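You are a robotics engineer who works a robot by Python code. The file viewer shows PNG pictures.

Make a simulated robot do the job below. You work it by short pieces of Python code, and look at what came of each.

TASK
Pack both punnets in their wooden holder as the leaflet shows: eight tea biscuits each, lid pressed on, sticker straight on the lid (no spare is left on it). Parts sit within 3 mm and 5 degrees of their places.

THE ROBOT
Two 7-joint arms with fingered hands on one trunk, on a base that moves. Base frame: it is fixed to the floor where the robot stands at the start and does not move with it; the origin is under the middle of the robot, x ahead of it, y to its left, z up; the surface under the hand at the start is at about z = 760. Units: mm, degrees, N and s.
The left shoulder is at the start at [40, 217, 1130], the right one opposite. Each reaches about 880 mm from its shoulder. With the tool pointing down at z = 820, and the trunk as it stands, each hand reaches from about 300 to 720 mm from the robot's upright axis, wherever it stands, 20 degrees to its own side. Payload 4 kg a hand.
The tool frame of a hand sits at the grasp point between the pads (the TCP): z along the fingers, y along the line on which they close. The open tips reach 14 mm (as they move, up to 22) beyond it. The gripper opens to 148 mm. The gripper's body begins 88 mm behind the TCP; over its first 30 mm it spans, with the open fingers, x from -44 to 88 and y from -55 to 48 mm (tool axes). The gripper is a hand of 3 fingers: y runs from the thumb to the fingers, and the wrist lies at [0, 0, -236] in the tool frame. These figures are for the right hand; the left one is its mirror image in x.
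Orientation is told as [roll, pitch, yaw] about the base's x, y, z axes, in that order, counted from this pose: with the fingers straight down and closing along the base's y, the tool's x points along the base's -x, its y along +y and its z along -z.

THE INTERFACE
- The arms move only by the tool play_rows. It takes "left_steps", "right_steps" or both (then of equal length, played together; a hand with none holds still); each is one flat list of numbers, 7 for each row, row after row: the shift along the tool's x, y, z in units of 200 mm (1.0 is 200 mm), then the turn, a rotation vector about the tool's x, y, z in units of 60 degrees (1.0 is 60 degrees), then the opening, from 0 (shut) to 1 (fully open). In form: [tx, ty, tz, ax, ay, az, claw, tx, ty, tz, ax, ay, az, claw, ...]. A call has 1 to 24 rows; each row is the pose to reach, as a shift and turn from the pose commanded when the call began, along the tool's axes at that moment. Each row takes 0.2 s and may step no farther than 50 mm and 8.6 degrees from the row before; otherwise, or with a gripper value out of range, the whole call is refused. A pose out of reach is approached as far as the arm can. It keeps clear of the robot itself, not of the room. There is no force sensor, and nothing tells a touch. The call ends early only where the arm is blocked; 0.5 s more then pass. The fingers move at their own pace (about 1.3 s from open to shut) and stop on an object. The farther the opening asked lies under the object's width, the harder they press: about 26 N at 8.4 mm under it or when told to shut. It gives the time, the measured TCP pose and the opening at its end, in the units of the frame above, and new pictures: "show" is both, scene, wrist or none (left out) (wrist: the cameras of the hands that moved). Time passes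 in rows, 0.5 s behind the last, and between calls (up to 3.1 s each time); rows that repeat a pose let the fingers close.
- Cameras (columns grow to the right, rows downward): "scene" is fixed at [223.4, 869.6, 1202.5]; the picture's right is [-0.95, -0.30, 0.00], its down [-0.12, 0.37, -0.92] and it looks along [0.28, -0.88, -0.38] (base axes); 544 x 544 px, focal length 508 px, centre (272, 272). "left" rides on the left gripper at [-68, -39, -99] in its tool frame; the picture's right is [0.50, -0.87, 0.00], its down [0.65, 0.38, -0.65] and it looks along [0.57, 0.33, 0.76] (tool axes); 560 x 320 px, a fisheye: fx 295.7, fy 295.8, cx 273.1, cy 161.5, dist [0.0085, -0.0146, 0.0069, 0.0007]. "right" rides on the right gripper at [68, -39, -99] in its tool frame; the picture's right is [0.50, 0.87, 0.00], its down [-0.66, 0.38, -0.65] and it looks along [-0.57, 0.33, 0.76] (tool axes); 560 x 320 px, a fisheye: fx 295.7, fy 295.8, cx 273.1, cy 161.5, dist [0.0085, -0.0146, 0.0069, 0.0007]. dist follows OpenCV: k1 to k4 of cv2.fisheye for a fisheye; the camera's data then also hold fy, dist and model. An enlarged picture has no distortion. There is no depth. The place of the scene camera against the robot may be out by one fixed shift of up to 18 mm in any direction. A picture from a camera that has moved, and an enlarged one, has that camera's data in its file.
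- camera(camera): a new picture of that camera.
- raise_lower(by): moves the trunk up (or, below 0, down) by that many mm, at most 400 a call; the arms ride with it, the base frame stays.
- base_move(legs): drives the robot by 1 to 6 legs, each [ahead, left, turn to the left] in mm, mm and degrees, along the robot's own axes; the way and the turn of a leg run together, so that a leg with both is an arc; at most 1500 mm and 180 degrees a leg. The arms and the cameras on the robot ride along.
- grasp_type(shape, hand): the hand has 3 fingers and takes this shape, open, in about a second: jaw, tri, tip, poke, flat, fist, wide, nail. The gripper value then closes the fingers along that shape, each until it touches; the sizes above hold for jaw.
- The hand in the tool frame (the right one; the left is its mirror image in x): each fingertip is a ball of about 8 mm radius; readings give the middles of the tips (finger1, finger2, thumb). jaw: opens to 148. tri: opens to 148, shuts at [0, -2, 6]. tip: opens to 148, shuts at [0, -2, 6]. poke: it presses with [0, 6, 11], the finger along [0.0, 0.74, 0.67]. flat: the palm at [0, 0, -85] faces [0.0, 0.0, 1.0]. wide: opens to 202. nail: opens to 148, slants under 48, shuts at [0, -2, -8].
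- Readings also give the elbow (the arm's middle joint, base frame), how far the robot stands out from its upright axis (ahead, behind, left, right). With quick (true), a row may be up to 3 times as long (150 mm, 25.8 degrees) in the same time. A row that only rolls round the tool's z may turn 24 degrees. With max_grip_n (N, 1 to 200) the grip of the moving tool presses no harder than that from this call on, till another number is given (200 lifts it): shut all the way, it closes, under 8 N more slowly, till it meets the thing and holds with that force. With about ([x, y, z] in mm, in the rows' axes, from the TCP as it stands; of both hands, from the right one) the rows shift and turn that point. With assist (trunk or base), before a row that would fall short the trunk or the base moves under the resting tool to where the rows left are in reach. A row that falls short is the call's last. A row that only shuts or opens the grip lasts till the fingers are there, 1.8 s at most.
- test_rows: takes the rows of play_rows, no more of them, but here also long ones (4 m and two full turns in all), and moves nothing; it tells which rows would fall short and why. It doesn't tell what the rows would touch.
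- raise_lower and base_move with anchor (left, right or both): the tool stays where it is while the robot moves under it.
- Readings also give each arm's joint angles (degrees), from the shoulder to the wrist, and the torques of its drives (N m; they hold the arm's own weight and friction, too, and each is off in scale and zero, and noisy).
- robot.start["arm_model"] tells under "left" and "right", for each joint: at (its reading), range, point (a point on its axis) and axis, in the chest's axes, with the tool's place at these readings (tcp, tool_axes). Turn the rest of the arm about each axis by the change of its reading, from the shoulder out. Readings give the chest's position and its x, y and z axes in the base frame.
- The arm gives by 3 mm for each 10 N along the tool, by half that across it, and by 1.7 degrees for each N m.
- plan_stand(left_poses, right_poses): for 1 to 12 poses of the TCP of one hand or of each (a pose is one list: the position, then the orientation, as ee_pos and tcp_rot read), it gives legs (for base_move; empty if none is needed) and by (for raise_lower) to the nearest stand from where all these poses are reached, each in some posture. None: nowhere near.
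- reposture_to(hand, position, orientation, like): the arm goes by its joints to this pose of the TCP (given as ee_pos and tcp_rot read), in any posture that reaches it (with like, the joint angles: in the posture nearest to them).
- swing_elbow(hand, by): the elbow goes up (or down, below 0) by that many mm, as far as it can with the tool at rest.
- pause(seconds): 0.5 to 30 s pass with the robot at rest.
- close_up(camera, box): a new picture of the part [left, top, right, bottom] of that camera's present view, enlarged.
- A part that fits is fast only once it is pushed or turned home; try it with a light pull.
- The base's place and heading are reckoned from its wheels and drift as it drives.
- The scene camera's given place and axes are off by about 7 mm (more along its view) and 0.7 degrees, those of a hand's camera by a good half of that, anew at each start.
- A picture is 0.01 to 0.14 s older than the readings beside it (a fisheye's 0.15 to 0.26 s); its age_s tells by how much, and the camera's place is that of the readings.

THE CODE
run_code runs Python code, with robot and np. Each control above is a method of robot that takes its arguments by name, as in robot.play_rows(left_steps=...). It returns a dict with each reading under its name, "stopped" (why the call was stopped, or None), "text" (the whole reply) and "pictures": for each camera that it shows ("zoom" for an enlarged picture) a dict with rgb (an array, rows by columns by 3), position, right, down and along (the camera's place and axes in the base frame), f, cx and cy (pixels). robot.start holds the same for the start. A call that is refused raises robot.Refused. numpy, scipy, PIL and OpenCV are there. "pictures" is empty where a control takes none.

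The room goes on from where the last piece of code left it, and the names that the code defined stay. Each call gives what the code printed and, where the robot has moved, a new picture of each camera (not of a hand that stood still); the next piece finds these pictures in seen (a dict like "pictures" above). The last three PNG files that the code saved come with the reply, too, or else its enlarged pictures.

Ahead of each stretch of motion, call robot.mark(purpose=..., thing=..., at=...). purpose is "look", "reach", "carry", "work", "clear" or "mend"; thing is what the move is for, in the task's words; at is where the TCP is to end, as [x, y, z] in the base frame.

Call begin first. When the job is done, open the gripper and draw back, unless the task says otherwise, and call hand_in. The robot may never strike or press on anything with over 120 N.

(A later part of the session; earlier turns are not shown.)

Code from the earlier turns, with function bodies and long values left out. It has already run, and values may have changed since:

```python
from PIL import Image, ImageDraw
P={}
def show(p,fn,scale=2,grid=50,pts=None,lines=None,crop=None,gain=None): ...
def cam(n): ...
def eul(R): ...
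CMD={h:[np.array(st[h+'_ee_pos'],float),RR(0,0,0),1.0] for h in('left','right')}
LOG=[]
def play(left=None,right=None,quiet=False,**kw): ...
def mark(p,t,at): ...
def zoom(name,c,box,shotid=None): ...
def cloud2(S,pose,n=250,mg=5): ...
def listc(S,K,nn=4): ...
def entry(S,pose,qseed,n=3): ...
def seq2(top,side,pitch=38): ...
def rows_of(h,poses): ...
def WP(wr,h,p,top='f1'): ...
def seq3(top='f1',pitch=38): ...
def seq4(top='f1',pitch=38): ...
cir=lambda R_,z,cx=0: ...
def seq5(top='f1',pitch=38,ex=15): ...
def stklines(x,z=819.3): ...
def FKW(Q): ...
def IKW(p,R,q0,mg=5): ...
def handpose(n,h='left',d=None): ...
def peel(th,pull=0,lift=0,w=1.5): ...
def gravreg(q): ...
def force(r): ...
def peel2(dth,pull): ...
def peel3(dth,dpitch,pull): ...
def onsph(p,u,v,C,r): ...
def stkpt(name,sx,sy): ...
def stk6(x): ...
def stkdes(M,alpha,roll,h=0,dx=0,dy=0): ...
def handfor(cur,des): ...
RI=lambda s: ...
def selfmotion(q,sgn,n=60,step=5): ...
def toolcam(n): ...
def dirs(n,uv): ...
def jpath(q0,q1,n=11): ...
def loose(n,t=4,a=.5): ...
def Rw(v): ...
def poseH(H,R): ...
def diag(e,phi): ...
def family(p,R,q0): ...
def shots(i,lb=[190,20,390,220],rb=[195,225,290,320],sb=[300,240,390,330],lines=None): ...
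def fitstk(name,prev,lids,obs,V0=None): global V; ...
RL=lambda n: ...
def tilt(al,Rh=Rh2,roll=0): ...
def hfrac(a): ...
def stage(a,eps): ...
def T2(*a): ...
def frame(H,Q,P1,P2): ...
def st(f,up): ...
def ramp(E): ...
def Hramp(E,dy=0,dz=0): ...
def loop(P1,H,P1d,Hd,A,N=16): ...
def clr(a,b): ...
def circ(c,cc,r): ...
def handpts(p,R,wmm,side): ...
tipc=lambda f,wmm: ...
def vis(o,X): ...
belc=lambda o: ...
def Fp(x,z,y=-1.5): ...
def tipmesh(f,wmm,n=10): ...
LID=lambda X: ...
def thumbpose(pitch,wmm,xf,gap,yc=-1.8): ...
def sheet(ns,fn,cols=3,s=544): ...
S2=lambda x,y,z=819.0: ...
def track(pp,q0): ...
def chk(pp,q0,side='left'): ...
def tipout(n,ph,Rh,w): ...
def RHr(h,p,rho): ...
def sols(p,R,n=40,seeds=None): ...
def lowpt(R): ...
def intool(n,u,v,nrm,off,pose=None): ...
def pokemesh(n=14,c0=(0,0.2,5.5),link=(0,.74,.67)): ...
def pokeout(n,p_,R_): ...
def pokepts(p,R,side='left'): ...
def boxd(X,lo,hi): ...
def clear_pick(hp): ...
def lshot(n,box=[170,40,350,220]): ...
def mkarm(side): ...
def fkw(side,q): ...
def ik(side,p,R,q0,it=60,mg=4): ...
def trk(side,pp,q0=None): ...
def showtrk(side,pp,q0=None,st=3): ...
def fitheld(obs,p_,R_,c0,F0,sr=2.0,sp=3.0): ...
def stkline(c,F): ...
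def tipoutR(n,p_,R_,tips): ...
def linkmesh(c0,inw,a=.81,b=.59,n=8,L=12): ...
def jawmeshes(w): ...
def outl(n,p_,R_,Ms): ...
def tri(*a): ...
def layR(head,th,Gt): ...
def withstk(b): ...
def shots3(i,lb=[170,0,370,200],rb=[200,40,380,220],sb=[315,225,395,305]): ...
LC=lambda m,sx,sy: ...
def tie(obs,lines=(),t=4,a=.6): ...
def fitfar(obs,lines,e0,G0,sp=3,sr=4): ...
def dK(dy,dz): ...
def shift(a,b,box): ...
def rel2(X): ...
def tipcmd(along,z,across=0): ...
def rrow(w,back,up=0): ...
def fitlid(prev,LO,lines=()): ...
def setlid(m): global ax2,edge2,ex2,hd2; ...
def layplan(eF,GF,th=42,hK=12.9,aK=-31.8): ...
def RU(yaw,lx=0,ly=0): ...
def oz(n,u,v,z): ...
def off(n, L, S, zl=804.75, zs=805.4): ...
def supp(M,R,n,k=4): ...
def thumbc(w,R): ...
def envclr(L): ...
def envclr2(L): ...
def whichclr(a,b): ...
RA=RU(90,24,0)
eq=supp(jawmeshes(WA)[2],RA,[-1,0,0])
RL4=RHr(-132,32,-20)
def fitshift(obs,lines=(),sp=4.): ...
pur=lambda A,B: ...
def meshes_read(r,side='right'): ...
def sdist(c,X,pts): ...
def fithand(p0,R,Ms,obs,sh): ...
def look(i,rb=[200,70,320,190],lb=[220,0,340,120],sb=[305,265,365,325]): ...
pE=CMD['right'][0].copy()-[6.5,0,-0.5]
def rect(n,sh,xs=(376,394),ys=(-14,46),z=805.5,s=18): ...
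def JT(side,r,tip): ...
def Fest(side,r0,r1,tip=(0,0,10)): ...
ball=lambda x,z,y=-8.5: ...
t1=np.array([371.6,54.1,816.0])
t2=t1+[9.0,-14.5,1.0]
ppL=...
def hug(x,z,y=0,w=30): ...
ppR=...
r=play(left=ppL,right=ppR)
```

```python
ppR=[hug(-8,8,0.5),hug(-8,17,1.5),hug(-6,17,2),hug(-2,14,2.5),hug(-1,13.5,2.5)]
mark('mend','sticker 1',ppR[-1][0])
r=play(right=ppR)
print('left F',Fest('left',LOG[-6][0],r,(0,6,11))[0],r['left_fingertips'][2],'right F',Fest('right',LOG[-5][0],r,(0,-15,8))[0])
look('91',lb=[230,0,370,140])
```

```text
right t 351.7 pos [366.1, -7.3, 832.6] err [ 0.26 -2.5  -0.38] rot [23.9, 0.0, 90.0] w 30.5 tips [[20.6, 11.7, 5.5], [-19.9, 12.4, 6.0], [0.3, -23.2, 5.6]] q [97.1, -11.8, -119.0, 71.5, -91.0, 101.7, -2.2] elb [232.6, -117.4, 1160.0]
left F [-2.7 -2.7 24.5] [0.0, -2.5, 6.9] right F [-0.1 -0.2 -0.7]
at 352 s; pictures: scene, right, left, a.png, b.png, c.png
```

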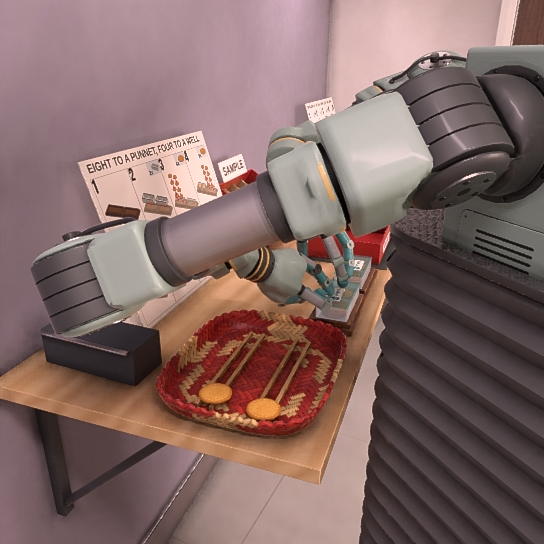

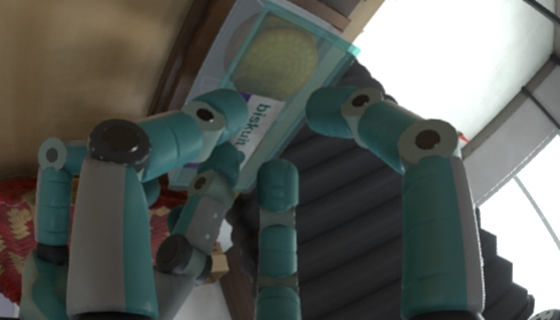

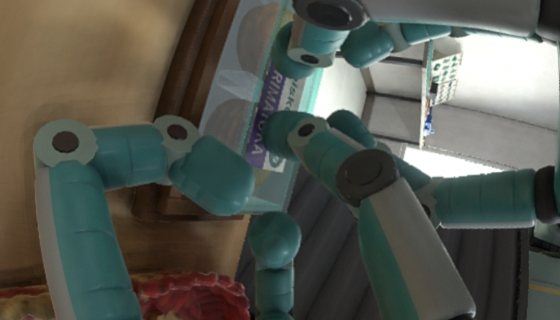

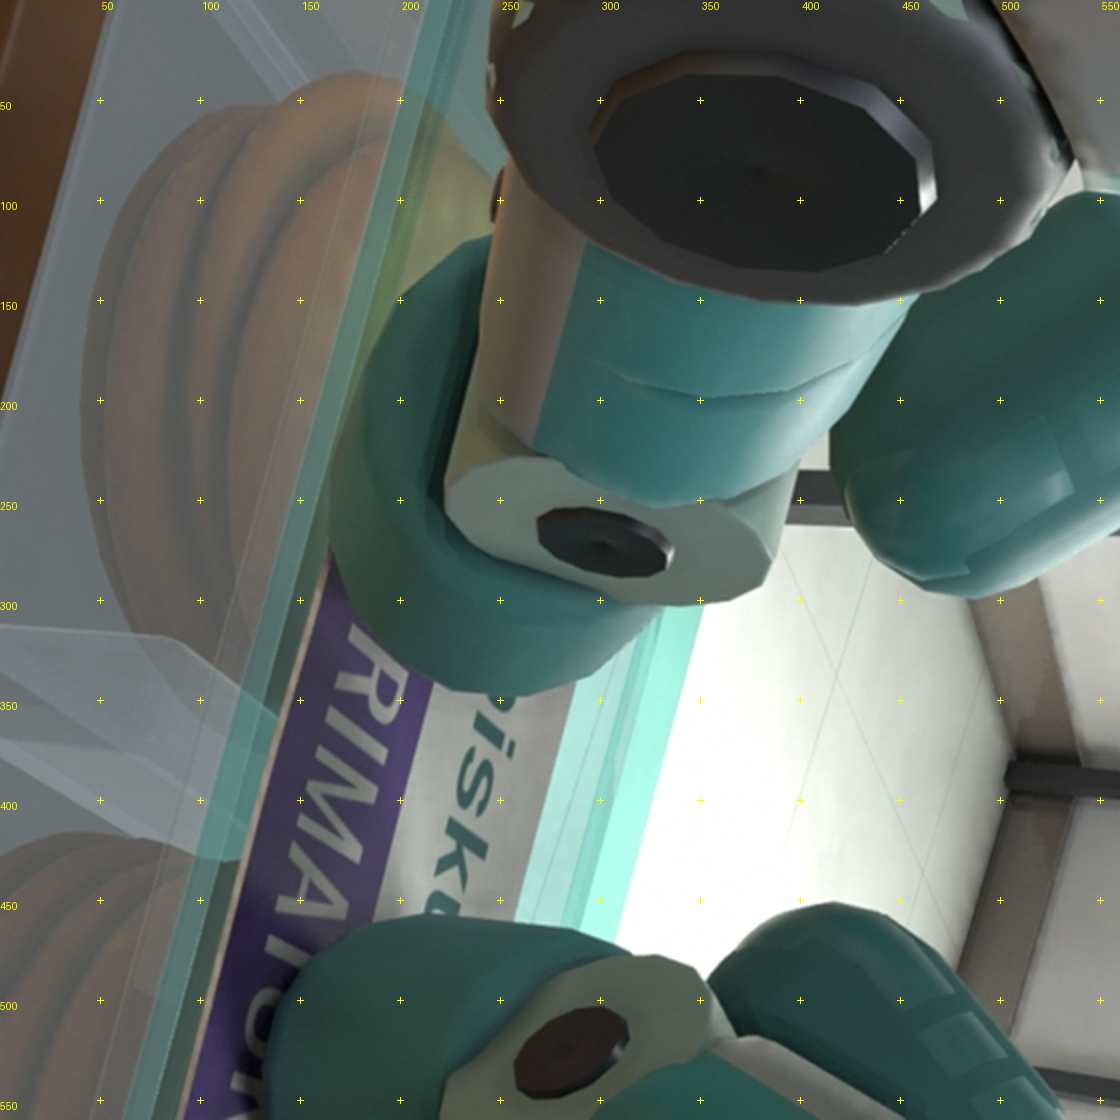

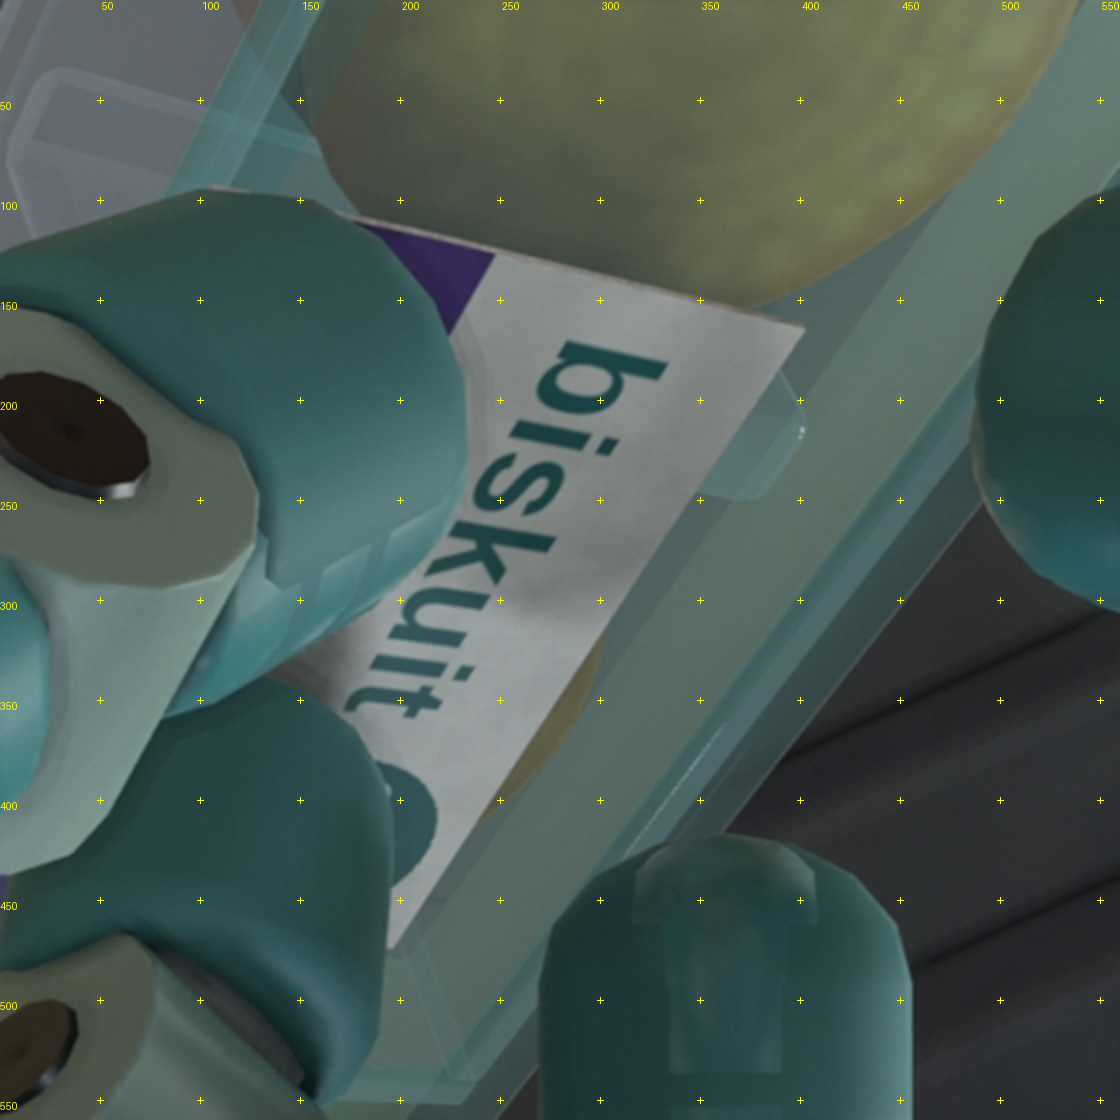

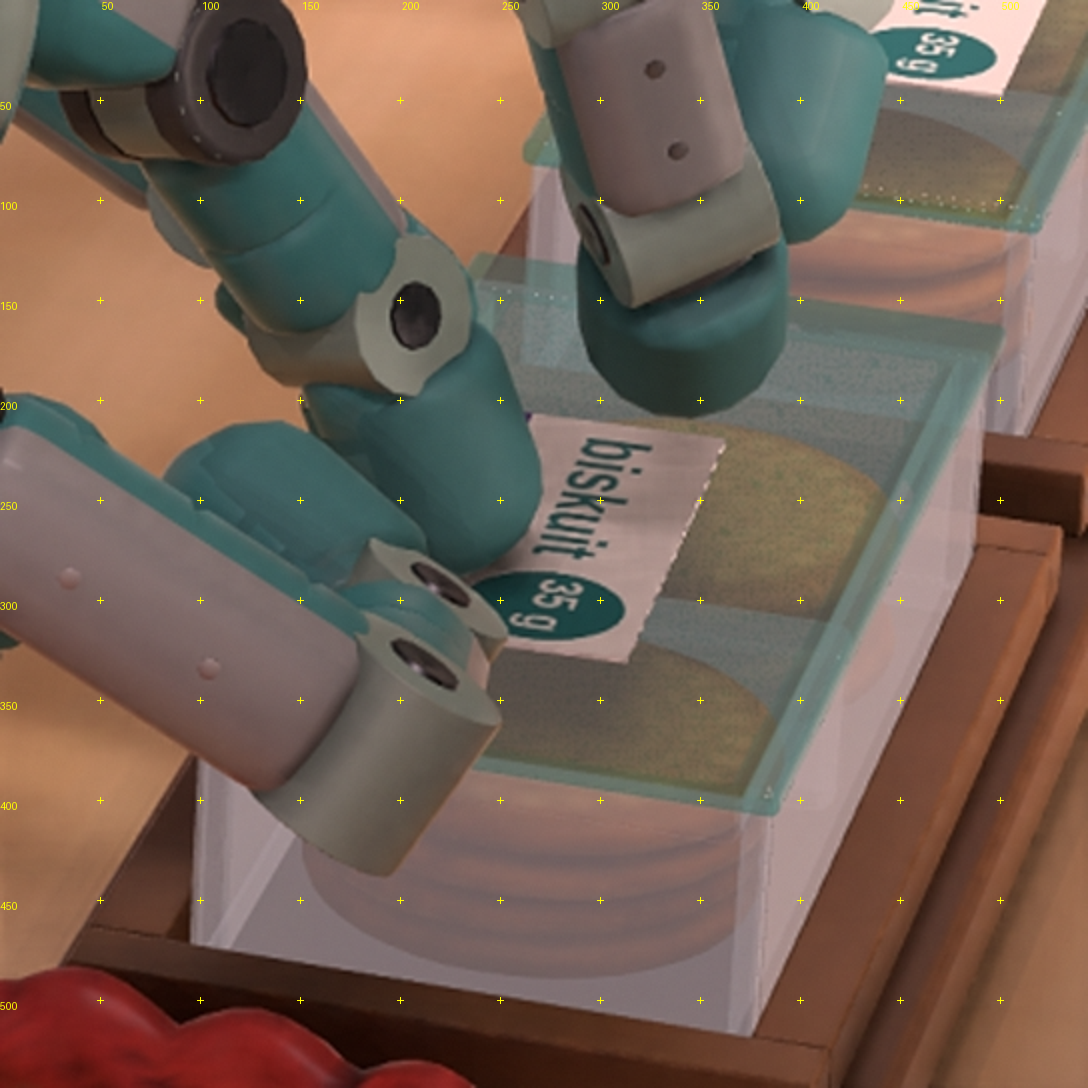

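```python
for r_,c in LOG:
    if 166<r_['t']<243:
        print(r_['t'],c['left'][0].round(1),np.round(eul(c['left'][1]),0),round(c['left'][2]*148,1),r_['left_width'],np.round(np.array(r_['left_ee_pos'])-c['left'][0],1),np.round(r_['left_fingertips'],0).astype(int).tolist(),r_['left_joint torques'])
print(sorted(P.keys()))
```

```text
167.9 [485.4 233.1 962.3] [ 97.  11. 116.] 39.0 38.1 [-0.6 -0.4 -0.8] [[-24, 14, 4], [22, 14, 6], [0, -27, 6]] [13.32, 6.53, 4.22, 1.01, 0.96, 0.69, 0.01]
171.0 [646.4 362.4 816.5] [ 90. -60. 175.] 22.0 20.5 [-1.9 -0.7 -1.1] [[-17, 9, 6], [16, 9, 6], [0, -19, 6]] [7.06, 13.01, 1.75, -1.14, 0.53, 0.75, 0.0]
174.6 [647.1 337.2 818.4] [ 89. -60. 175.] 3.5 6.1 [-2.7 -0.7 -0.1] [[-8, 5, 5], [8, 5, 4], [-1, -7, 5]] [7.61, 12.01, 2.19, -0.89, 0.52, 0.87, -0.02]
176.2 [647.7 344.2 821.4] [ 89. -60. 175.] 3.5 3.4 [-2.3 -4.2 -1.3] [[-9, 5, 6], [8, 3, 4], [0, -9, 6]] [5.29, 14.32, 1.64, -2.21, 0.62, 1.19, -0.03]
178.4 [646.6 335.6 818.4] [ 89. -60. 175.] 1.5 10.1 [-1.3  0.5 -0.7] [[-7, 5, 4], [7, 3, 3], [0, -9, 5]] [8.15, 10.6, 2.61, -0.62, 0.76, 0.8, 0.01]
179.9 [646.6 336.  823.1] [  53.  -54. -154.] 1.5 9.6 [-0.6  0.9 -1.2] [[-8, 5, 4], [5, 2, 3], [0, -9, 5]] [6.86, 9.28, 3.7, -0.02, 0.74, 0.57, 0.02]
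181.2 [646.9 338.6 831.3] [  34.  -44. -139.] 1.5 7.0 [-1.7 -4.  -3.2] [[-8, 5, 4], [7, 2, 4], [0, -9, 5]] [6.2, 12.42, 5.21, -0.53, 1.0, 0.91, 0.04]
182.3 [646.8 338.1 836.9] [  24.  -35. -133.] 1.5 4.1 [-1.6 -2.4 -4.9] [[-6, 4, 5], [6, 2, 4], [0, -8, 5]] [7.35, 12.91, 6.15, 0.12, 1.14, 0.7, 0.03]
186.0 [646.  329.  839.4] [   7.  -13. -126.] 1.5 4.1 [-2.   0.4 -2.5] [[-6, 4, 5], [6, 2, 4], [0, -8, 5]] [14.34, 10.81, 3.52, -0.98, 0.72, 0.59, 0.01]
186.7 [646.  329.  839.4] [   7.  -13. -126.] 1.5 4.2 [-2.   0.1 -2.4] [[-6, 3, 4], [7, 1, 4], [1, -8, 4]] [14.95, 10.35, 3.35, -1.08, 0.71, 0.53, -0.01]
189.3 [646.  334.  851.4] [   7.  -13. -126.] 22.0 18.7 [-0.4 -1.  -0.5] [[-9, 6, 3], [8, 4, 2], [0, -12, 3]] [11.98, 9.94, 1.62, -1.92, 0.12, 0.23, -0.06]
189.8 [646.  334.  851.4] [   7.  -13. -126.] 22.0 15.7 [-0.3 -0.9 -0.8] [[-11, 7, 5], [11, 7, 4], [0, -16, 6]] [12.22, 9.6, 1.42, -1.79, 0.18, 0.14, -0.02]
191.6 [646.  346.  881.4] [   7.  -13. -126.] 30.0 30.9 [-0.2 -1.  -1. ] [[-21, 11, 6], [21, 12, 6], [0, -23, 5]] [11.37, 11.07, 1.51, -1.87, 0.18, 0.17, -0.02]
195.9 [622. 300. 922.] [  7. -13. 180.] 30.0 31.0 [-2.  -1.2 -0.4] [[-21, 11, 6], [20, 12, 6], [0, -23, 5]] [14.45, 9.25, 2.15, -2.39, 0.13, 0.35, -0.05]
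198.9 [622. 300. 922.] [  7. -13. 180.] 30.0 31.1 [-2.  -0.7 -0.7] [[-21, 11, 6], [20, 12, 6], [0, -23, 5]] [10.47, 6.32, 4.97, -0.09, 0.24, 0.27, -0.05]
205.9 [624. 303. 958.] [  7. -13. 180.] 30.0 31.1 [ 0.8  0.2 -0.8] [[-21, 11, 6], [20, 12, 6], [0, -23, 5]] [11.89, 5.77, 4.39, 0.27, 0.21, 0.34, -0.06]
211.0 [336.4  57.3 899.4] [  9. -16. 156.] 30.0 31.1 [-1.3  0.6 -0.7] [[-21, 11, 6], [20, 12, 6], [0, -23, 5]] [18.16, 1.24, 3.82, 1.3, 0.33, 0.06, -0.06]
213.2 [352.2  52.2 888.8] [  9. -16. 129.] 30.0 31.1 [-0.7 -0.4 -0.6] [[-21, 11, 6], [20, 12, 6], [0, -23, 5]] [20.62, 0.76, 4.12, 1.18, 0.29, 0.24, -0.02]
216.3 [361.3  -8.3 864.7] [-17. -44. 142.] 30.0 30.1 [-0.6 -0.2  0.1] [[-21, 11, 6], [20, 12, 6], [0, -23, 5]] [24.68, -0.86, 4.01, 0.21, 0.45, 0.55, 0.01]
219.8 [376.9 -25.7 849. ] [ 32. -39.  55.] 30.0 31.4 [-0.1 -0.6  0.3] [[-21, 11, 6], [20, 12, 5], [0, -23, 5]] [24.73, -0.01, 3.0, -1.1, 0.24, 0.44, 0.02]
221.9 [363.2  21.6 891.8] [  4. -32.  62.] 30.0 31.4 [-0.4 -0.2  0.2] [[-21, 11, 6], [20, 12, 5], [0, -23, 5]] [21.93, 0.4, 4.47, 0.03, 0.26, 0.51, 0.02]
225.5 [395.4 -20.1 843.8] [ 6. -6. 26.] 30.0 31.4 [-1.2  0.5 -0.4] [[-21, 11, 6], [20, 12, 5], [0, -23, 5]] [22.04, 0.02, 4.67, 0.42, 0.05, 0.16, 0.0]
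227.6 [396.8 -22.7 835.6] [ 6. -6. 36.] 30.0 31.4 [-0.7 -0.1 -0.2] [[-21, 11, 6], [20, 12, 5], [0, -23, 5]] [22.29, 0.08, 4.72, 0.53, 0.05, 0.13, -0.01]
231.9 [396.7 -22.6 832.4] [ 6. -6. 37.] 30.0 31.4 [ 0.2 -0.1 -0.8] [[-21, 11, 6], [20, 12, 5], [0, -23, 5]] [23.54, -0.07, 4.7, 0.19, 0.2, 0.23, -0.07]
236.7 [400.1 -27.5 810.2] [31. 10. 38.] 30.0 30.7 [1.2 0.2 2.5] [[-21, 11, 6], [20, 13, 6], [0, -23, 5]] [22.89, -0.68, 3.76, 0.58, 0.22, -0.01, 0.0]
240.2 [ 415. -105.  885.] [  0. -28.  95.] 30.0 31.1 [ 0.3 -0.5  0.3] [[-21, 11, 6], [20, 13, 6], [0, -23, 5]] [25.57, 0.32, 3.17, -0.95, 0.1, 0.29, 0.02]
['k0', 'k1', 'k2', 'k3', 'k4', 'l0', 'l1a', 'l1b', 'l1c', 'l1d', 'l1e', 'l1f', 'l1g', 'l2a', 'l3a', 'l4a', 'l5a', 'l5b', 'l5c', 'l6a', 'l6b', 'l6c', 'l7a', 'l7b', 'l7c', 'l80', 'l81', 'l83', 'l84', 'l85', 'l87', 'l88', 'l89', 'l8a', 'l8b', 'l8c', 'l90', 'l91', 'l9a', 'l9b', 'l9c', 'l9d', 'l9e', 'l9f', 'lH1', 'lH2', 'lH3', 'lH4', 'lP1', 'lP1b', 'lP1c', 'lP1f', 'lP2', 'lP3', 'lP4', 'lP5', 'lP6', 'lP7', 'lP8', 'lS1', 'lS2', 'lS3', 'lS4', 'lS5', 'lS6', 'lY1', 'lY1b', 'lY1c', 'lY2', 'lY2b', 'lY3', 'lY4', 'lY5', 'lY5b', 'lY6', 'lY6b', 'lY7', 'lY8', 'lY9', 'lZ1', 'lZ1b', 'l_bask', 'lb1', 'lb10', 'lb11', 'lb11a', 'lb12', 'lb13', 'lb13b', 'lb14', 'lb15', 'lb2', 'lb2a', 'lb2b', 'lb3', 'lb4', 'lb4a', 'lb4b', 'lb5', 'lb5b', 'lb6', 'lb7', 'lb7a', 'lb8', 'lb8a', 'lb9', 'lc1', 'lg', 'lha', 'lhb', 'lhc', 'lhe', 'lhf', 'lia', 'lib', 'lic', 'lid_', 'lja', 'ljb', 'ljc', 'ljd', 'lk', 'lk0', 'lk10', 'lk11', 'lk12', 'lk13', 'lk14', 'lk15', 'lk15b', 'lk16', 'lk17', 'lk17b', 'lk18', 'lk19', 'lk19b', 'lk20', 'lk20b', 'lk20c', 'lk21', 'lk4', 'lk5', 'lk6', 'lk8', 'lk9', 'lma', 'lme', 'lmf', 'lne', 'lnf', 'loa', 'loe', 'lof', 'lpe', 'lpf', 'lw', 'lw3', 'lw3b', 'lw4', 'lw4b', 'lx', 'r0', 'r1', 'r10',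 'r1a', 'r1b', 'r1c', 'r2a', 'r2b', 'r3a', 'r4a', 'r4b', 'r5a', 'r6a', 'r6b', 'r7a', 'r80', 'r81', 'r84', 'r85', 'r86', 'r87', 'r88', 'r89', 'r8a', 'r90', 'r91', 'r9a', 'rH1', 'rH2', 'rH3', 'rH4', 'rY1', 'rY1b', 'rY1w', 'rY2', 'rY3', 'rY4', 'rY5', 'rY6', 'rY7', 'rY8', 'rY9', 'rZ1', 'rZ1b', 'r_bask', 'r_pun1', 'r_pun2', 'r_stk', 'rb1', 'rc1', 'rk10', 'rk11', 'rk12', 'rk13', 'rk14', 'rk15', 'rk15b', 'rk15c', 'rk16', 'rk17', 'rk19', 'rk19b', 'rk20', 'rk6', 'rk7', 'rk8', 'rk9', 'rl', 'rq', 'rq2', 'rx', 'rz0', 'rz1', 'rz10', 'rz10a', 'rz10b', 'rz11', 'rz11a', 'rz11b', 'rz12', 'rz2', 'rz3', 'rz3a', 'rz3b', 'rz4', 'rz4a', 'rz4b', 'rz8', 'rz8c', 'rz9', 's0', 's80', 's81', 's82', 's83', 's84', 's87', 's88', 's89', 's90', 's91', 'sH1', 'sH2', 'sH3', 'sH4', 'sN', 'sN1', 'sN2', 'sP1', 'sP5', 'sP7', 'sS1', 'sS1l', 'sS2', 'sS3', 'sS4', 'sS5', 'sS6', 'sY1', 'sY2', 'sY3', 'sY4', 'sY5', 'sY6', 'sY7', 'sY8', 'sY9', 'sZ1', 's_bis', 's_bis2', 's_d1', 's_d2', 's_d3', 's_d4', 's_g1', 's_g1b', 's_g1c', 's_g2', 's_g3', 's_g4', 's_g5', 's_g6', 's_g7', 's_g8', 's_g9', 's_hand', 's_hold', 's_lid', 's_p1', 's_pun', 's_stk', 's_stk2', 's_w1', 's_w2', 's_w3', 's_w4', 's_w5', 'sb', 'sb1', 'sb10', 'sb11', 'sb11b', 'sb12', 'sb13', 'sb13b', 'sb14', 'sb2', 'sb2x', 'sb3', 'sb4', 'sb4b', 'sb5', 'sb5b', 'sb6', 'sb7', 'sb7b', 'sb8', 'sb9', 'sc1', 'sh', 'si', 'sk1', 'sk10', 'sk11', 'sk12', 'sk13', 'sk14', 'sk15', 'sk15c', 'sk16', 'sk16b', 'sk17', 'sk17b', 'sk18b', 'sk19', 'sk19b', 'sk2', 'sk20', 'sk20b', 'sk21', 'sk3', 'sk5', 'sk6', 'sk8', 'sk9', 'sl', 'sl2', 'sm', 'so', 'sq', 'sx', 'sz0', 'sz1', 'sz10', 'sz11', 'sz12', 'sz13', 'sz14', 'sz15', 'sz2', 'sz3', 'sz4', 'sz4b', 'sz5', 'sz5b', 'sz6', 'sz6b', 'sz7', 'sz8', 'sz8b', 'sz9']
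at 352 s; pictures: none, as the robot has not moved
```

```python
ks=list(P.keys()); i0=ks.index('lb1') if 'lb1' in ks else 0
print([(k,P[k].get('shot')) for k in ks[max(0,i0-12):]])
for r_,c in LOG:
    if 205<r_['t']<302:
        print(r_['t'],'L',c['left'][0].round(0),np.round(eul(c['left'][1]),0),round(c['left'][2]*148,1),np.round(np.array(r_['left_ee_pos'])-c['left'][0],1),'R',c['right'][0].round(0),np.round(eul(c['right'][1]),0),round(c['right'][2]*148,1),np.round(np.array(r_['right_ee_pos'])-c['right'][0],1))
```

```text
76.2'), ('sb4b', 'ts176.2'), ('lb5', 'tl178.4'), ('sb5', 'ts178.4'), ('sb5b', 'ts178.4'), ('lb5b', 'tl178.4'), ('lb6', 'tl179.9'), ('sb6', 'ts179.9'), ('lb7', 'tl181.2'), ('sb7', 'ts181.2'), ('lb7a', 'tl181.2'), ('sb7b', 'ts181.2'), ('lb8', 'tl182.3'), ('sb8', 'ts182.3'), ('sk8', 'ts213.2'), ('lb8a', 'tl182.3'), ('lb9', 'tl186.0'), ('sb9', 'ts186.0'), ('lb10', 'tl186.7'), ('sb10', 'ts186.7'), ('lb11', 'tl189.3'), ('sb11', 'ts189.3'), ('sk11', 'ts221.9'), ('lb11a', 'tl189.3'), ('sb11b', 'ts189.3'), ('lb12', 'tl189.8'), ('sb12', 'ts189.8'), ('lb13', 'tl191.6'), ('sb13', 'ts191.6'), ('sb13b', 'ts191.6'), ('lb13b', 'tl193'), ('lb14', 'tl195.9'), ('sb14', 'ts195.9'), ('lb15', 'tl198.9'), ('k0', 'ts198.9'), ('k1', 'tl199'), ('k2', None), ('k3', 'ts198.9'), ('k4', 'tl198.9'), ('sk3', 'ts198.9'), ('lk4', 'tl198.9'), ('sk5', 'ts205.9'), ('lk5', 'tl205.9'), ('sk6', 'ts211.0'), ('lk6', 'tl211.0'), ('rk6', 'tr211.0'), ('rk7', 'tr211.0'), ('lk8', 'tl213.2'), ('rk8', 'tr213.2'), ('sk9', 'ts216.3'), ('lk9', 'tl216.3'), ('rk9', 'tr216.3'), ('sk10', 'ts219.8'), ('lk10', 'tl219.8'), ('rk10', 'tr219.8'), ('lk11', 'tl221.9'), ('rk11', 'tr221.9'), ('sk12', 'ts225.5'), ('lk12', 'tl225.5'), ('rk12', 'tr225.5'), ('sk13', 'ts227.6'), ('lk13', 'tl227.6'), ('rk13', 'tr227.6'),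 ('sk14', 'ts231.9'), ('lk14', 'tl231.9'), ('rk14', 'tr231.9'), ('sk15', 'ts236.7'), ('lk15', 'tl236.7'), ('rk15', 'tr236.7'), ('rk15b', 'tr236.7'), ('lk15b', 'tl236.7'), ('rk15c', 'tr236.7'), ('sk15c', 'ts236.7'), ('sk16', 'ts244.2'), ('lk16', 'tl244.2'), ('rk16', 'tr244.2'), ('sk16b', 'ts244.2'), ('sk17', 'ts251.4'), ('lk17', 'tl251.4'), ('rk17', 'tr251.4'), ('lk17b', 'tl251.4'), ('sk17b', 'ts251.4'), ('lk18', 'tl253.1'), ('sk18b', 'ts253.1'), ('lk19', 'tl255.1'), ('sk19b', 'ts255.1'), ('rk19', 'tr255.1'), ('lk19b', 'tl255.1'), ('rk19b', 'tr255.1'), ('sk19', 'ts255.1'), ('lk20', 'tl260.2'), ('sk20', 'ts260.2'), ('rk20', 'tr260.2'), ('lk20b', 'tl260.2'), ('sk20b', 'ts260.2'), ('lk20c', 'tl260.2'), ('lk21', 'tl264.4'), ('sk21', 'ts264.4'), ('sN', None), ('sN1', 'ts264.4'), ('sN2', 'ts264.4'), ('lS1', 'tl272.2'), ('sS1', 'ts272.2'), ('sS1l', 'ts272.2'), ('lS2', 'tl274.8'), ('sS2', 'ts274.8'), ('lS3', 'tl276.3'), ('sS3', 'ts276.3'), ('lS4', 'tl277.5'), ('sS4', 'ts277.5'), ('lS5', 'tl279.1'), ('sS5', 'ts279.1'), ('sS6', 'ts279.1'), ('lS6', 'tl279.1'), ('lP1', 'tl285.3'), ('sP1', 'ts285.3'), ('lP1b', 'tl285.3'), ('lP1f', 'tl285.3'), ('lP1c', 'tl285.3'), ('lP2', 'tl285.8'), ('lP3', 'tl285.8'), ('lP4', 'tl285.8'), ('lP5', 'tl288.9'), ('sP5', 'ts288.9'), ('lP6', 'tl290.1'), ('lP7', 'tl291.6'), ('sP7', 'ts291.6'), ('lP8', 'tl293.9'), ('lH1', 'tl299.6'), ('rH1', 'tr299.6'), ('sH1', 'ts299.6'), ('lH2', 'tl301.1'), ('rH2', 'tr301.1'), ('sH2', 'ts301.1'), ('lH3', 'tl302.8'), ('rH3', 'tr302.8'), ('sH3', 'ts302.8'), ('lH4', 'tl304.2'), ('rH4', 'tr304.2'), ('sH4', 'ts304.2'), ('lY1', 'tl311.2'), ('rY1', 'tr311.2'), ('sY1', 'ts311.2'), ('rY1w', 'tr311.2'), ('lY1b', 'tl311.2'), ('rY1b', 'tr311.2'), ('lY1c', 'tl311.2'), ('lY2', 'tl313.7'), ('rY2', 'tr313.7'), ('sY2', 'ts313.7'), ('lY2b',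 'tl313.7'), ('lY3', 'tl315.8'), ('rY3', 'tr315.8'), ('sY3', 'ts315.8'), ('lY4', 'tl318.4'), ('rY4', 'tr318.4'), ('sY4', 'ts318.4'), ('lY5', 'tl321.5'), ('rY5', 'tr321.5'), ('sY5', 'ts321.5'), ('lY5b', 'tl321.5'), ('lY6', 'tl323.0'), ('rY6', 'tr323.0'), ('sY6', 'ts323.0'), ('lY6b', 'tl323.0'), ('lY7', 'tl324.4'), ('rY7', 'tr324.4'), ('sY7', 'ts324.4'), ('lY8', 'tl325.9'), ('rY8', 'tr325.9'), ('sY8', 'ts325.9'), ('lY9', 'tl328.0'), ('rY9', 'tr328.0'), ('sY9', 'ts328.0'), ('lZ1', 'tl329.4'), ('rZ1', 'tr329.4'), ('sZ1', 'ts329.4'), ('rZ1b', 'tr329.4'), ('lZ1b', 'tl329.4'), ('l80', 'tl337.3'), ('r80', 'tr337.3'), ('s80', 'ts337.3'), ('l81', 'tl337.3'), ('r81', 'tr337.3'), ('s81', 'ts337.3'), ('s82', 'ts337.3'), ('s83', 'ts337.3'), ('l83', 'tl337.3'), ('l84', 'tl342.1'), ('r84', 'tr342.1'), ('s84', 'ts342.1'), ('r85', 'tr342.1'), ('r86', 'tr342.1'), ('l85', 'tl342.1'), ('l87', 'tl343.7'), ('r87', 'tr343.7'), ('s87', 'ts343.7'), ('l88', 'tl345.1'), ('r88', 'tr345.1'), ('s88', 'ts345.1'), ('l89', 'tl346.8'), ('r89', 'tr346.8'), ('s89', 'ts346.8'), ('l90', 'tl349.4'), ('r90', 'tr349.4'), ('s90', 'ts349.4'), ('l91', 'tl351.7'), ('r91', 'tr351.7'), ('s91', 'ts351.7')]
205.9 L [624. 303. 958.] [  7. -13. 180.] 30.0 [ 0.8  0.2 -0.8] R [   4. -290.  960.] [ 0.  0. 21.] 92.0 [ 1.1 -0.1  0.7]
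211.0 L [336.  57. 899.] [  9. -16. 156.] 30.0 [-1.3  0.6 -0.7] R [   4. -290.  960.] [ 0.  0. 21.] 92.0 [-0.1 -1.5  0.2]
213.2 L [352.  52. 889.] [  9. -16. 129.] 30.0 [-0.7 -0.4 -0.6] R [   4. -290.  960.] [ 0.  0. 21.] 92.0 [-0.1 -1.5  0.2]
216.3 L [361.  -8. 865.] [-17. -44. 142.] 30.0 [-0.6 -0.2  0.1] R [   4. -290.  960.] [ 0.  0. 21.] 92.0 [-0.2 -1.6  0.1]
219.8 L [377. -26. 849.] [ 32. -39.  55.] 30.0 [-0.1 -0.6  0.3] R [   4. -290.  960.] [ 0.  0. 21.] 92.0 [-0.1 -1.6  0.1]
221.9 L [363.  22. 892.] [  4. -32.  62.] 30.0 [-0.4 -0.2  0.2] R [   4. -290.  960.] [ 0.  0. 21.] 92.0 [-0.1 -1.5  0.2]
225.5 L [395. -20. 844.] [ 6. -6. 26.] 30.0 [-1.2  0.5 -0.4] R [   4. -290.  960.] [ 0.  0. 21.] 92.0 [-0.2 -1.6  0.1]
227.6 L [397. -23. 836.] [ 6. -6. 36.] 30.0 [-0.7 -0.1 -0.2] R [   4. -290.  960.] [ 0.  0. 21.] 92.0 [-0.1 -1.5  0.2]
231.9 L [397. -23. 832.] [ 6. -6. 37.] 30.0 [ 0.2 -0.1 -0.8] R [   4. -290.  960.] [ 0.  0. 21.] 92.0 [-0.1 -1.5  0.1]
236.7 L [400. -28. 810.] [31. 10. 38.] 30.0 [1.2 0.2 2.5] R [354.  18. 834.] [ 14. -23. -25.] 10.0 [-0.2 -1.4 -0.8]
240.2 L [ 415. -105.  885.] [  0. -28.  95.] 30.0 [ 0.3 -0.5  0.3] R [354.  18. 834.] [ 14. -23. -25.] 10.0 [-1.5 -1.9 -0.2]
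244.2 L [405. -75. 862.] [  0. -28.  95.] 22.0 [ 1.1  0.1 -0.9] R [354.  18. 834.] [ 14. -23. -25.] 10.0 [-1.9 -2.2 -0.1]
246.7 L [468. -25. 878.] [ 61. -27. 104.] 22.0 [1.  1.  0.1] R [344.  43. 830.] [ 16. -26. -18.] 10.0 [-0.  -2.6 -1.4]
251.4 L [403. -15. 829.] [ 61. -27. 104.] 24.0 [ 1.5  1.2 -0.4] R [344.  43. 830.] [ 16. -26. -18.] 10.0 [ 0.3 -2.5 -1.4]
253.1 L [395. -16. 828.] [ 61. -27. 104.] 24.0 [-0.3 -0.1  1.1] R [344.  43. 825.] [ 16. -26. -18.] 10.0 [-1.4 -2.8  0.5]
255.1 L [388. -15. 837.] [ 61. -27. 104.] 24.0 [-0.3  1.6  0.5] R [344.  43. 823.] [ 16. -26. -18.] 10.0 [ 0.2 -2.   0.8]
260.2 L [376. -10. 824.] [  4.  -2. 120.] 13.5 [0.1 0.2 0.1] R [272. -30. 848.] [ 19. -29.  -9.] 10.0 [-2.1 -3.1 -1.8]
264.4 L [363.  14. 816.] [  0.   0. 120.] 13.5 [ 0.1 -0.2  5.5] R [272. -30. 848.] [ 19. -29.  -9.] 10.0 [-2.  -2.6 -1.8]
269.9 L [640. 394. 870.] [   3.  -69. -109.] 22.0 [ 0.8  0.  -0.4] R [272. -30. 848.] [ 19. -29.  -9.] 10.0 [-0.9 -2.  -2.4]
272.2 L [689. 371. 824.] [ -0. -84. -92.] 22.0 [-0.6 -0.2 -0.7] R [272. -30. 848.] [ 19. -29.  -9.] 10.0 [-0.7 -1.9 -2.5]
274.8 L [687. 347. 822.] [  0. -84. -92.] 0.0 [-0.5 -1.6  0.4] R [272. -30. 848.] [ 19. -29.  -9.] 10.0 [-0.8 -2.3 -2.6]
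276.3 L [691. 345. 834.] [  0. -84. -92.] 0.0 [ 0.1  1.3 -0.5] R [272. -30. 848.] [ 19. -29.  -9.] 10.0 [-0.7 -1.9 -2.5]
277.5 L [696. 345. 850.] [  0. -84. -92.] 0.0 [-0.   2.6 -0.3] R [272. -30. 848.] [ 19. -29.  -9.] 10.0 [-0.6 -2.  -2.6]
279.1 L [699. 348. 884.] [  0. -84. -92.] 0.0 [-0.1 -0.4 -0. ] R [272. -30. 848.] [ 19. -29.  -9.] 10.0 [-0.9 -1.9 -2.4]
283.7 L [668. 392. 850.] [-40. -24.  -4.] 0.0 [ 0.2 -0.9  0.2] R [272. -30. 848.] [ 19. -29.  -9.] 10.0 [-0.7 -2.  -2.5]
288.9 L [737. 352. 779.] [-38.   0.  43.] 0.0 [ 0.9 -0.3 -0.7] R [272. -30. 848.] [ 19. -29.  -9.] 10.0 [-0.8 -1.9 -2.5]
290.1 L [738. 350. 766.] [-38.   0.  43.] 0.0 [-0.8  0.4  6.2] R [272. -30. 848.] [ 19. -29.  -9.] 10.0 [-1.4 -1.8 -2.4]
291.6 L [735. 353. 789.] [-38.   0.  43.] 0.0 [-0.4 -0.1  0.7] R [272. -30. 848.] [ 19. -29.  -9.] 10.0 [-0.8 -2.  -2.4]
293.9 L [620. 340. 890.] [-39.   0.  18.] 0.0 [1.  1.2 0.7] R [272. -30. 848.] [ 19. -29.  -9.] 10.0 [-0.6 -1.9 -2.5]
299.6 L [416.   9. 937.] [-38.   0. -75.] 0.0 [-0.5 -0.9  0.5] R [382. -68. 923.] [-90.  -3. 162.] 30.0 [-0.9 -2.  -1. ]
301.1 L [416.   9. 937.] [-38.   0. -75.] 0.0 [-0.5 -0.9  0.6] R [397. -36. 923.] [-90.   0. 162.] 24.0 [-0.1 -2.3 -2.1]
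at 352 s; pictures: none, as the robot has not moved
```

```python
def csheet(names,fn,n=3,s=420):
    W_=Image.new('RGB',(n*s,((len(names)+n-1)//n)*s))
    for i,k in enumerate(names):
        im=Image.fromarray(P[k]['rgb']); im.thumbnail((s,s)); ImageDraw.Draw(im).text((4,4),k+' '+str(P[k].get('shot')),fill=(255,255,0)); W_.paste(im,((i%n)*s,(i//n)*s))
    W_.save(fn)
csheet(['sk10','sk11','sk12','sk13','sk14','sk15','sk16','sk17','sk18b'],'a.png')
csheet(['sk19','lk19','rk19','sk20','lk20','lk20b','sk21','lk21','sN1'],'b.png')
csheet(['sY3','lY3','rY3','sY4','lY4','rY4','sY5','lY5','rY5'],'c.png')
```

```text
at 352 s; pictures: a.png, b.png, c.png
```

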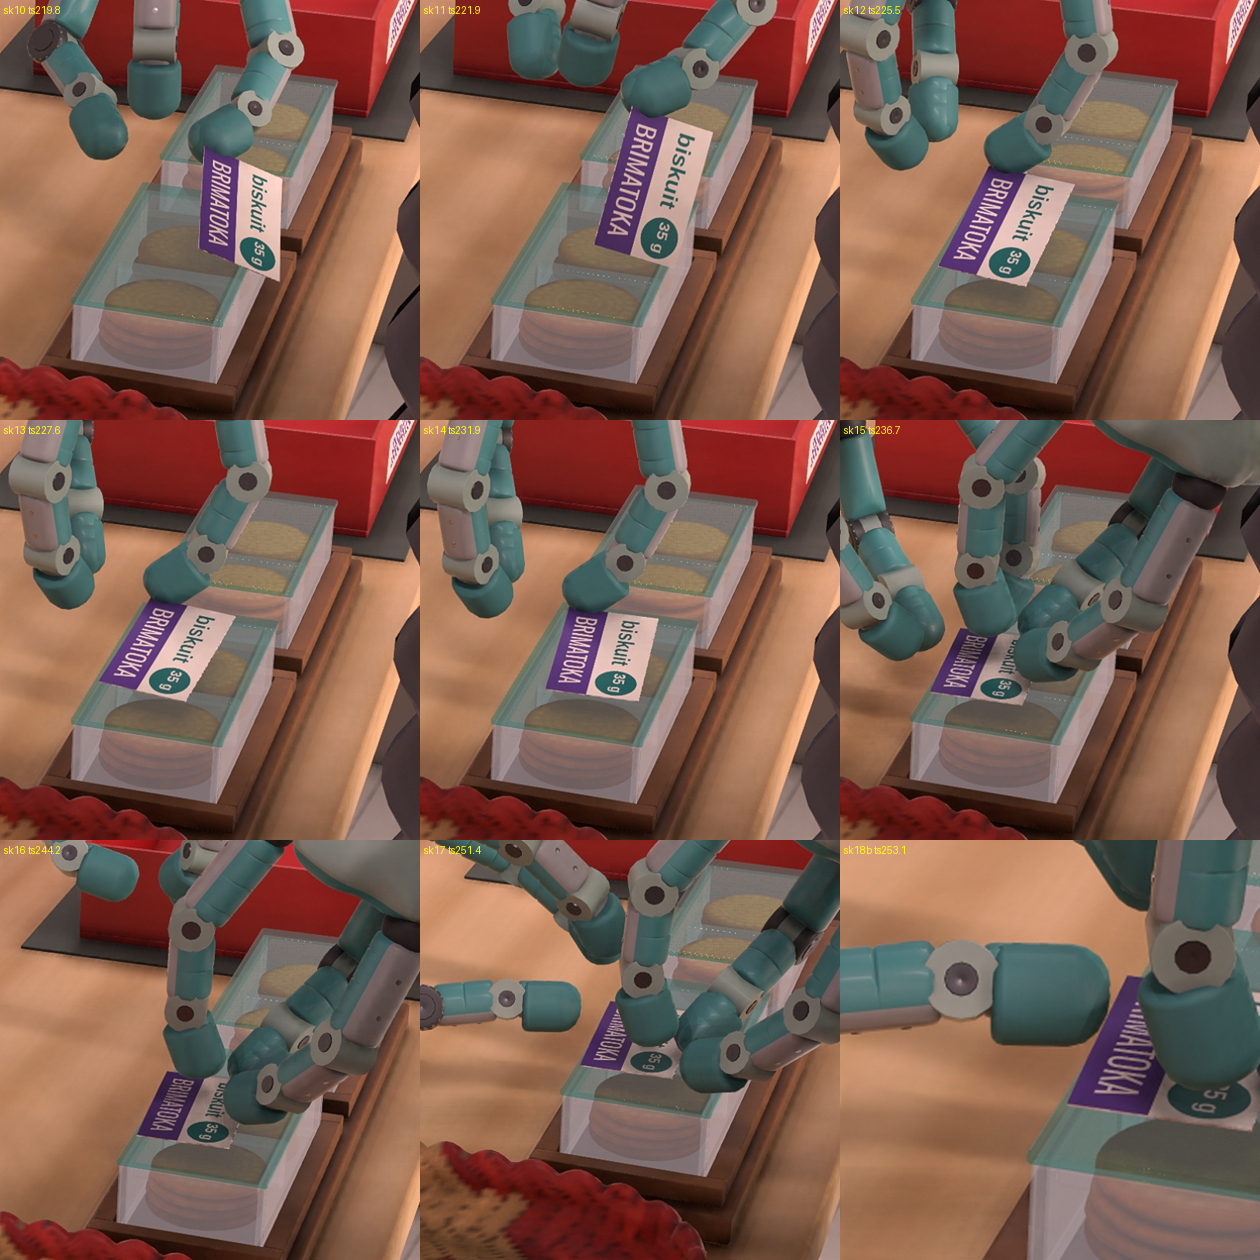

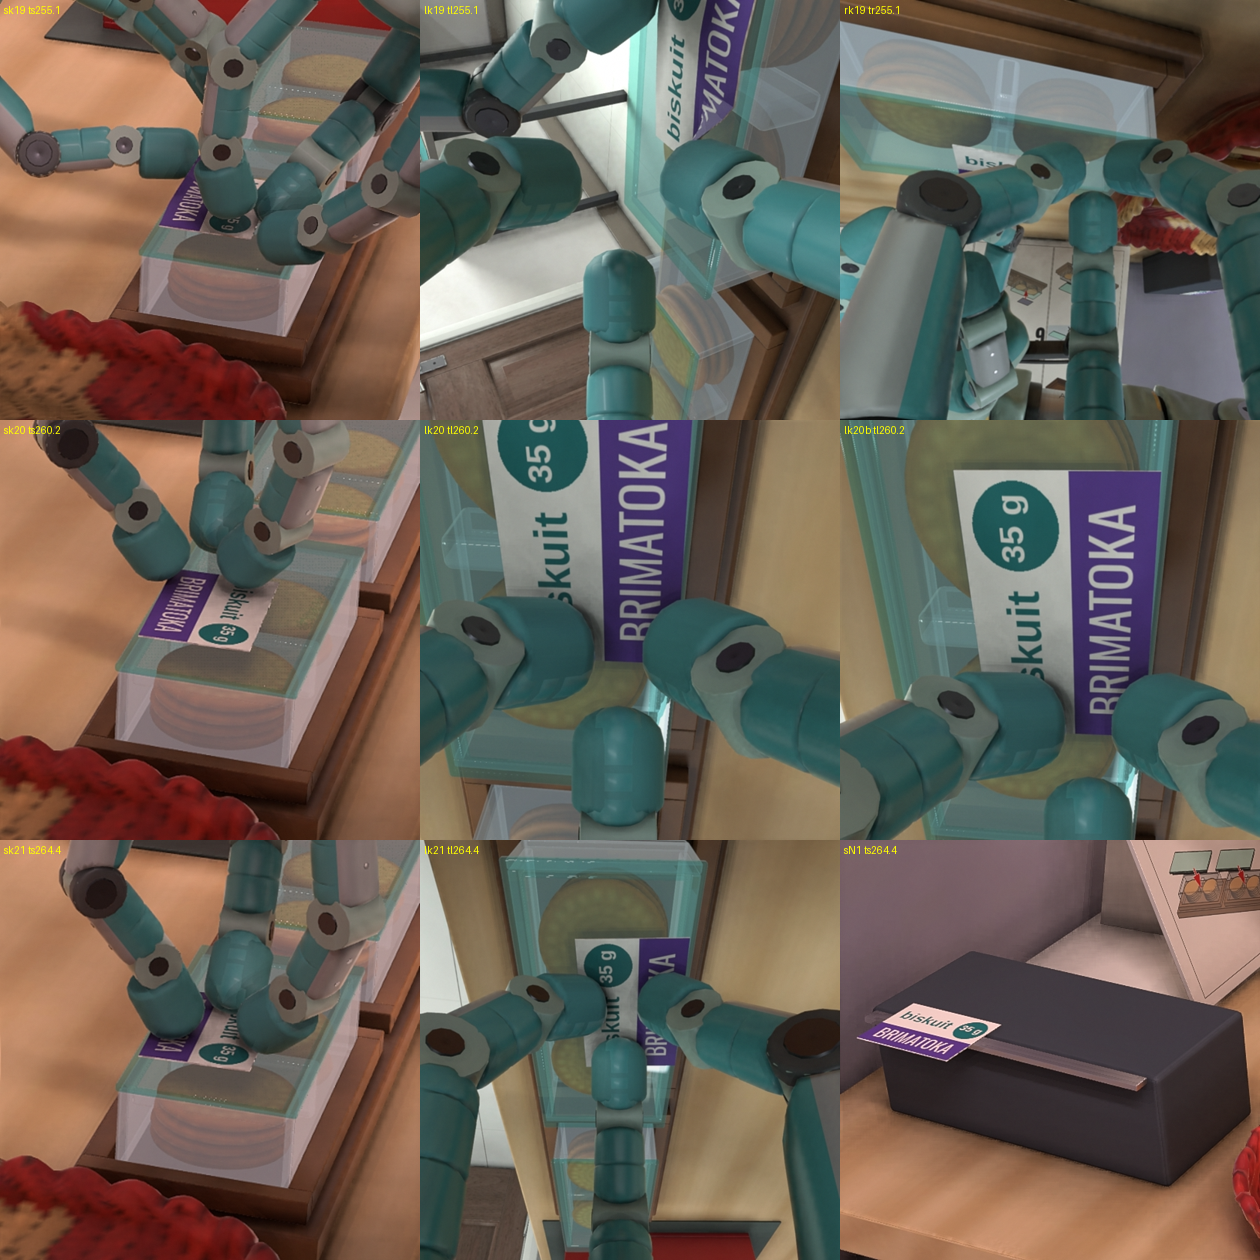

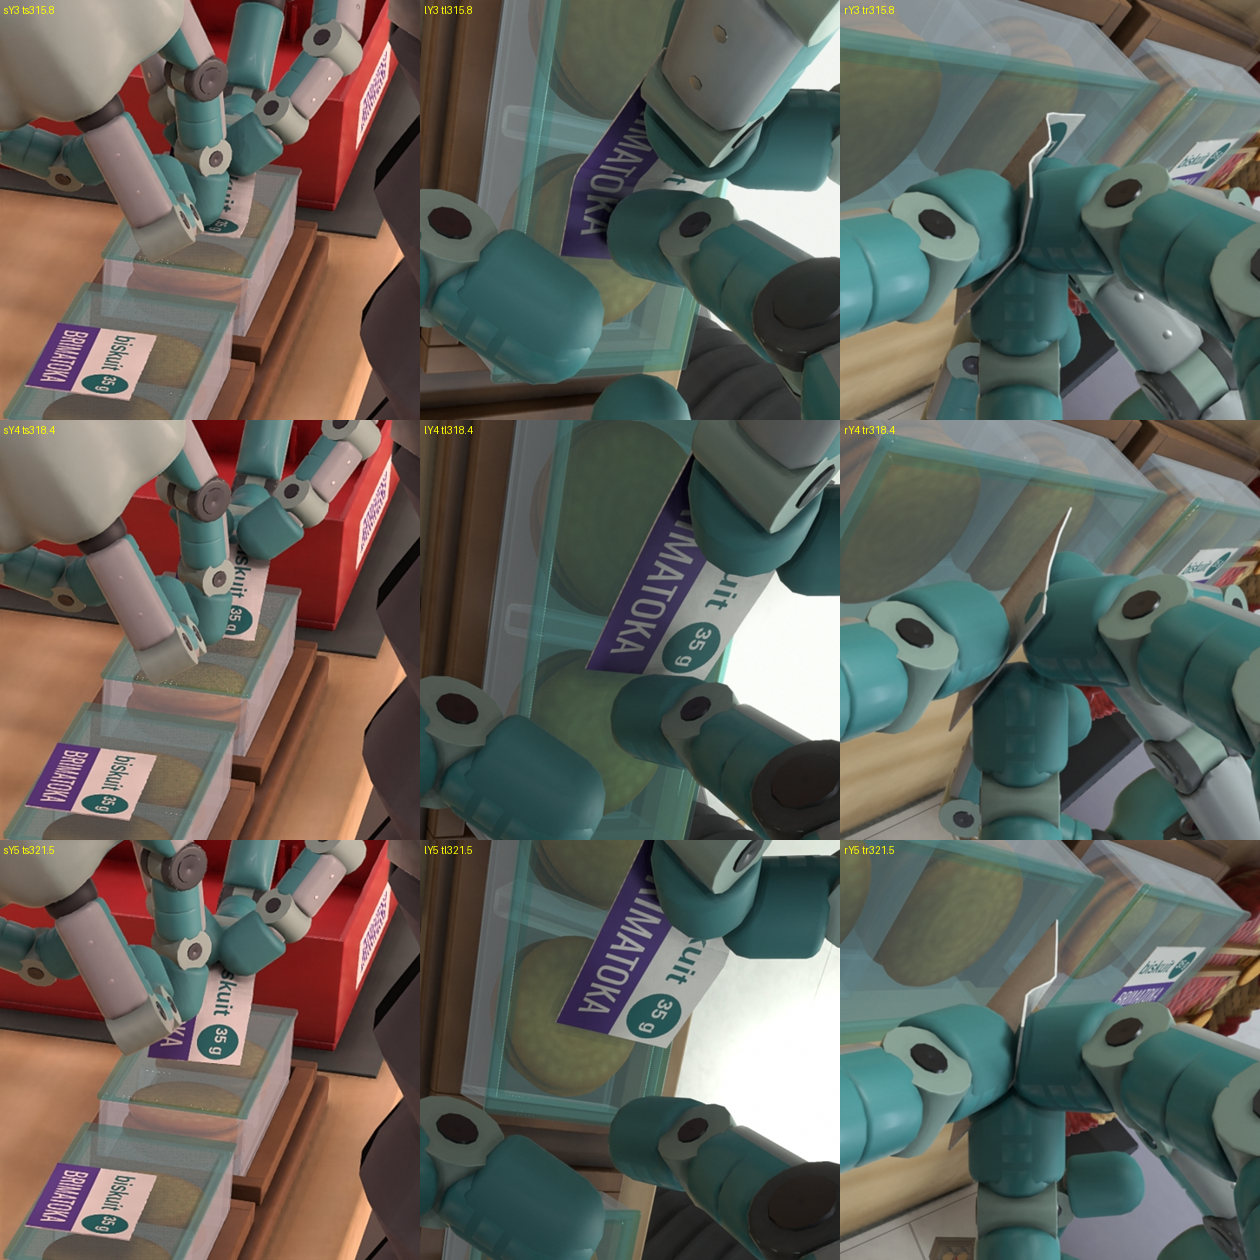

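```python
for r_,c in LOG:
    if 243<r_['t']<265: print(r_['t'],r_['left_shape'],r_['left_width'],r_['left_fingertips'],r_['left_joint torques'])
csheet(['lk16','sk16b','lk17b','lk19b','sk19b','rk19b'],'a.png',n=3,s=460)
zoom('r92','right',[200,0,370,170]); show(cam('r92'),'b.png',scale=2,grid=50)
print(robot.start['text'][:3000])
```

```text
244.2 nail 21.8 [[-13.6, 7.6, -9.2], [14.4, 8.3, -9.1], [0.3, -19.2, -8.4]] [25.8, -0.73, 3.62, -0.41, 0.19, 0.4, -0.02]
246.7 nail 22.1 [[-16.2, 10.7, -8.1], [15.9, 9.0, -8.4], [0.3, -19.2, -8.4]] [24.57, 0.6, 2.82, 0.25, 0.83, 0.84, -0.05]
251.4 jaw 24.9 [[-17.3, 10.5, 5.2], [17.7, 9.9, 5.9], [-0.2, -19.8, 4.9]] [23.13, 1.49, 4.05, 1.74, 0.89, 0.55, 0.03]
253.1 jaw 24.9 [[-17.3, 10.5, 5.2], [17.7, 9.9, 5.9], [-0.2, -19.8, 4.9]] [23.59, 0.64, 3.86, 1.52, 0.85, 0.65, -0.03]
255.1 jaw 24.9 [[-17.3, 10.5, 5.2], [17.7, 9.9, 5.9], [-0.2, -19.8, 4.9]] [23.36, 1.14, 4.07, 1.68, 0.89, 0.63, -0.01]
260.2 jaw 13.0 [[-12.1, 7.1, 6.2], [13.5, 7.2, 6.2], [0.0, -15.0, 5.5]] [20.84, 0.29, 4.6, 0.93, 0.11, 0.04, -0.06]
264.4 jaw 11.1 [[-13.4, 9.0, 6.2], [11.8, 8.0, 5.6], [-0.5, -15.1, 7.1]] [14.19, -2.15, 1.98, 0.7, 0.04, -0.81, -0.02]
t: 0.0
left_ee_pos: [363.0, 267.1, 1059.3]
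left_tcp_rot: [0.2, 0.0, 0.0]
left_width: 147.7
left_shape: jaw
left_fingertips: [[-70.8, 41.3, 5.7], [71.6, 41.4, 5.6], [-0.1, -81.5, 6.1]]
left_joint angles: [110.6, 60.0, -81.7, 124.0, -114.4, 131.9, -70.3]
left_joint torques: [14.73, -3.33, 3.91, -1.32, 0.06, 0.07, -0.04]
left_elbow: [234.1, 518.2, 1209.4]
right_ee_pos: [447.1, -62.2, 1044.5]
right_tcp_rot: [0.0, 0.1, -0.1]
right_width: 147.9
right_shape: jaw
right_fingertips: [[71.0, 40.8, 6.4], [-71.5, 40.9, 6.4], [-0.3, -82.9, 6.2]]
right_joint angles: [106.4, 19.9, -84.2, 100.3, -115.2, 122.5, 130.2]
right_joint torques: [12.09, -0.61, 6.94, -2.17, -0.08, 0.01, 0.06]
right_elbow: [378.3, -313.1, 1231.9]
trunk travel left (down, up): [-300.0, 206.0]
robot x, y, heading: [-2.7, 0.3, -0.4]
stands out: [530.0, 276.0, 569.0, 389.0]
chest position: [3.7, -15.8, 1131.1]
chest axes: [[1.0, 0.0001, -0.0042], [0.0, 0.9999, 0.0132], [0.0042, -0.0132, 0.9999]]
at 352 s; pictures: a.png, b.png
```

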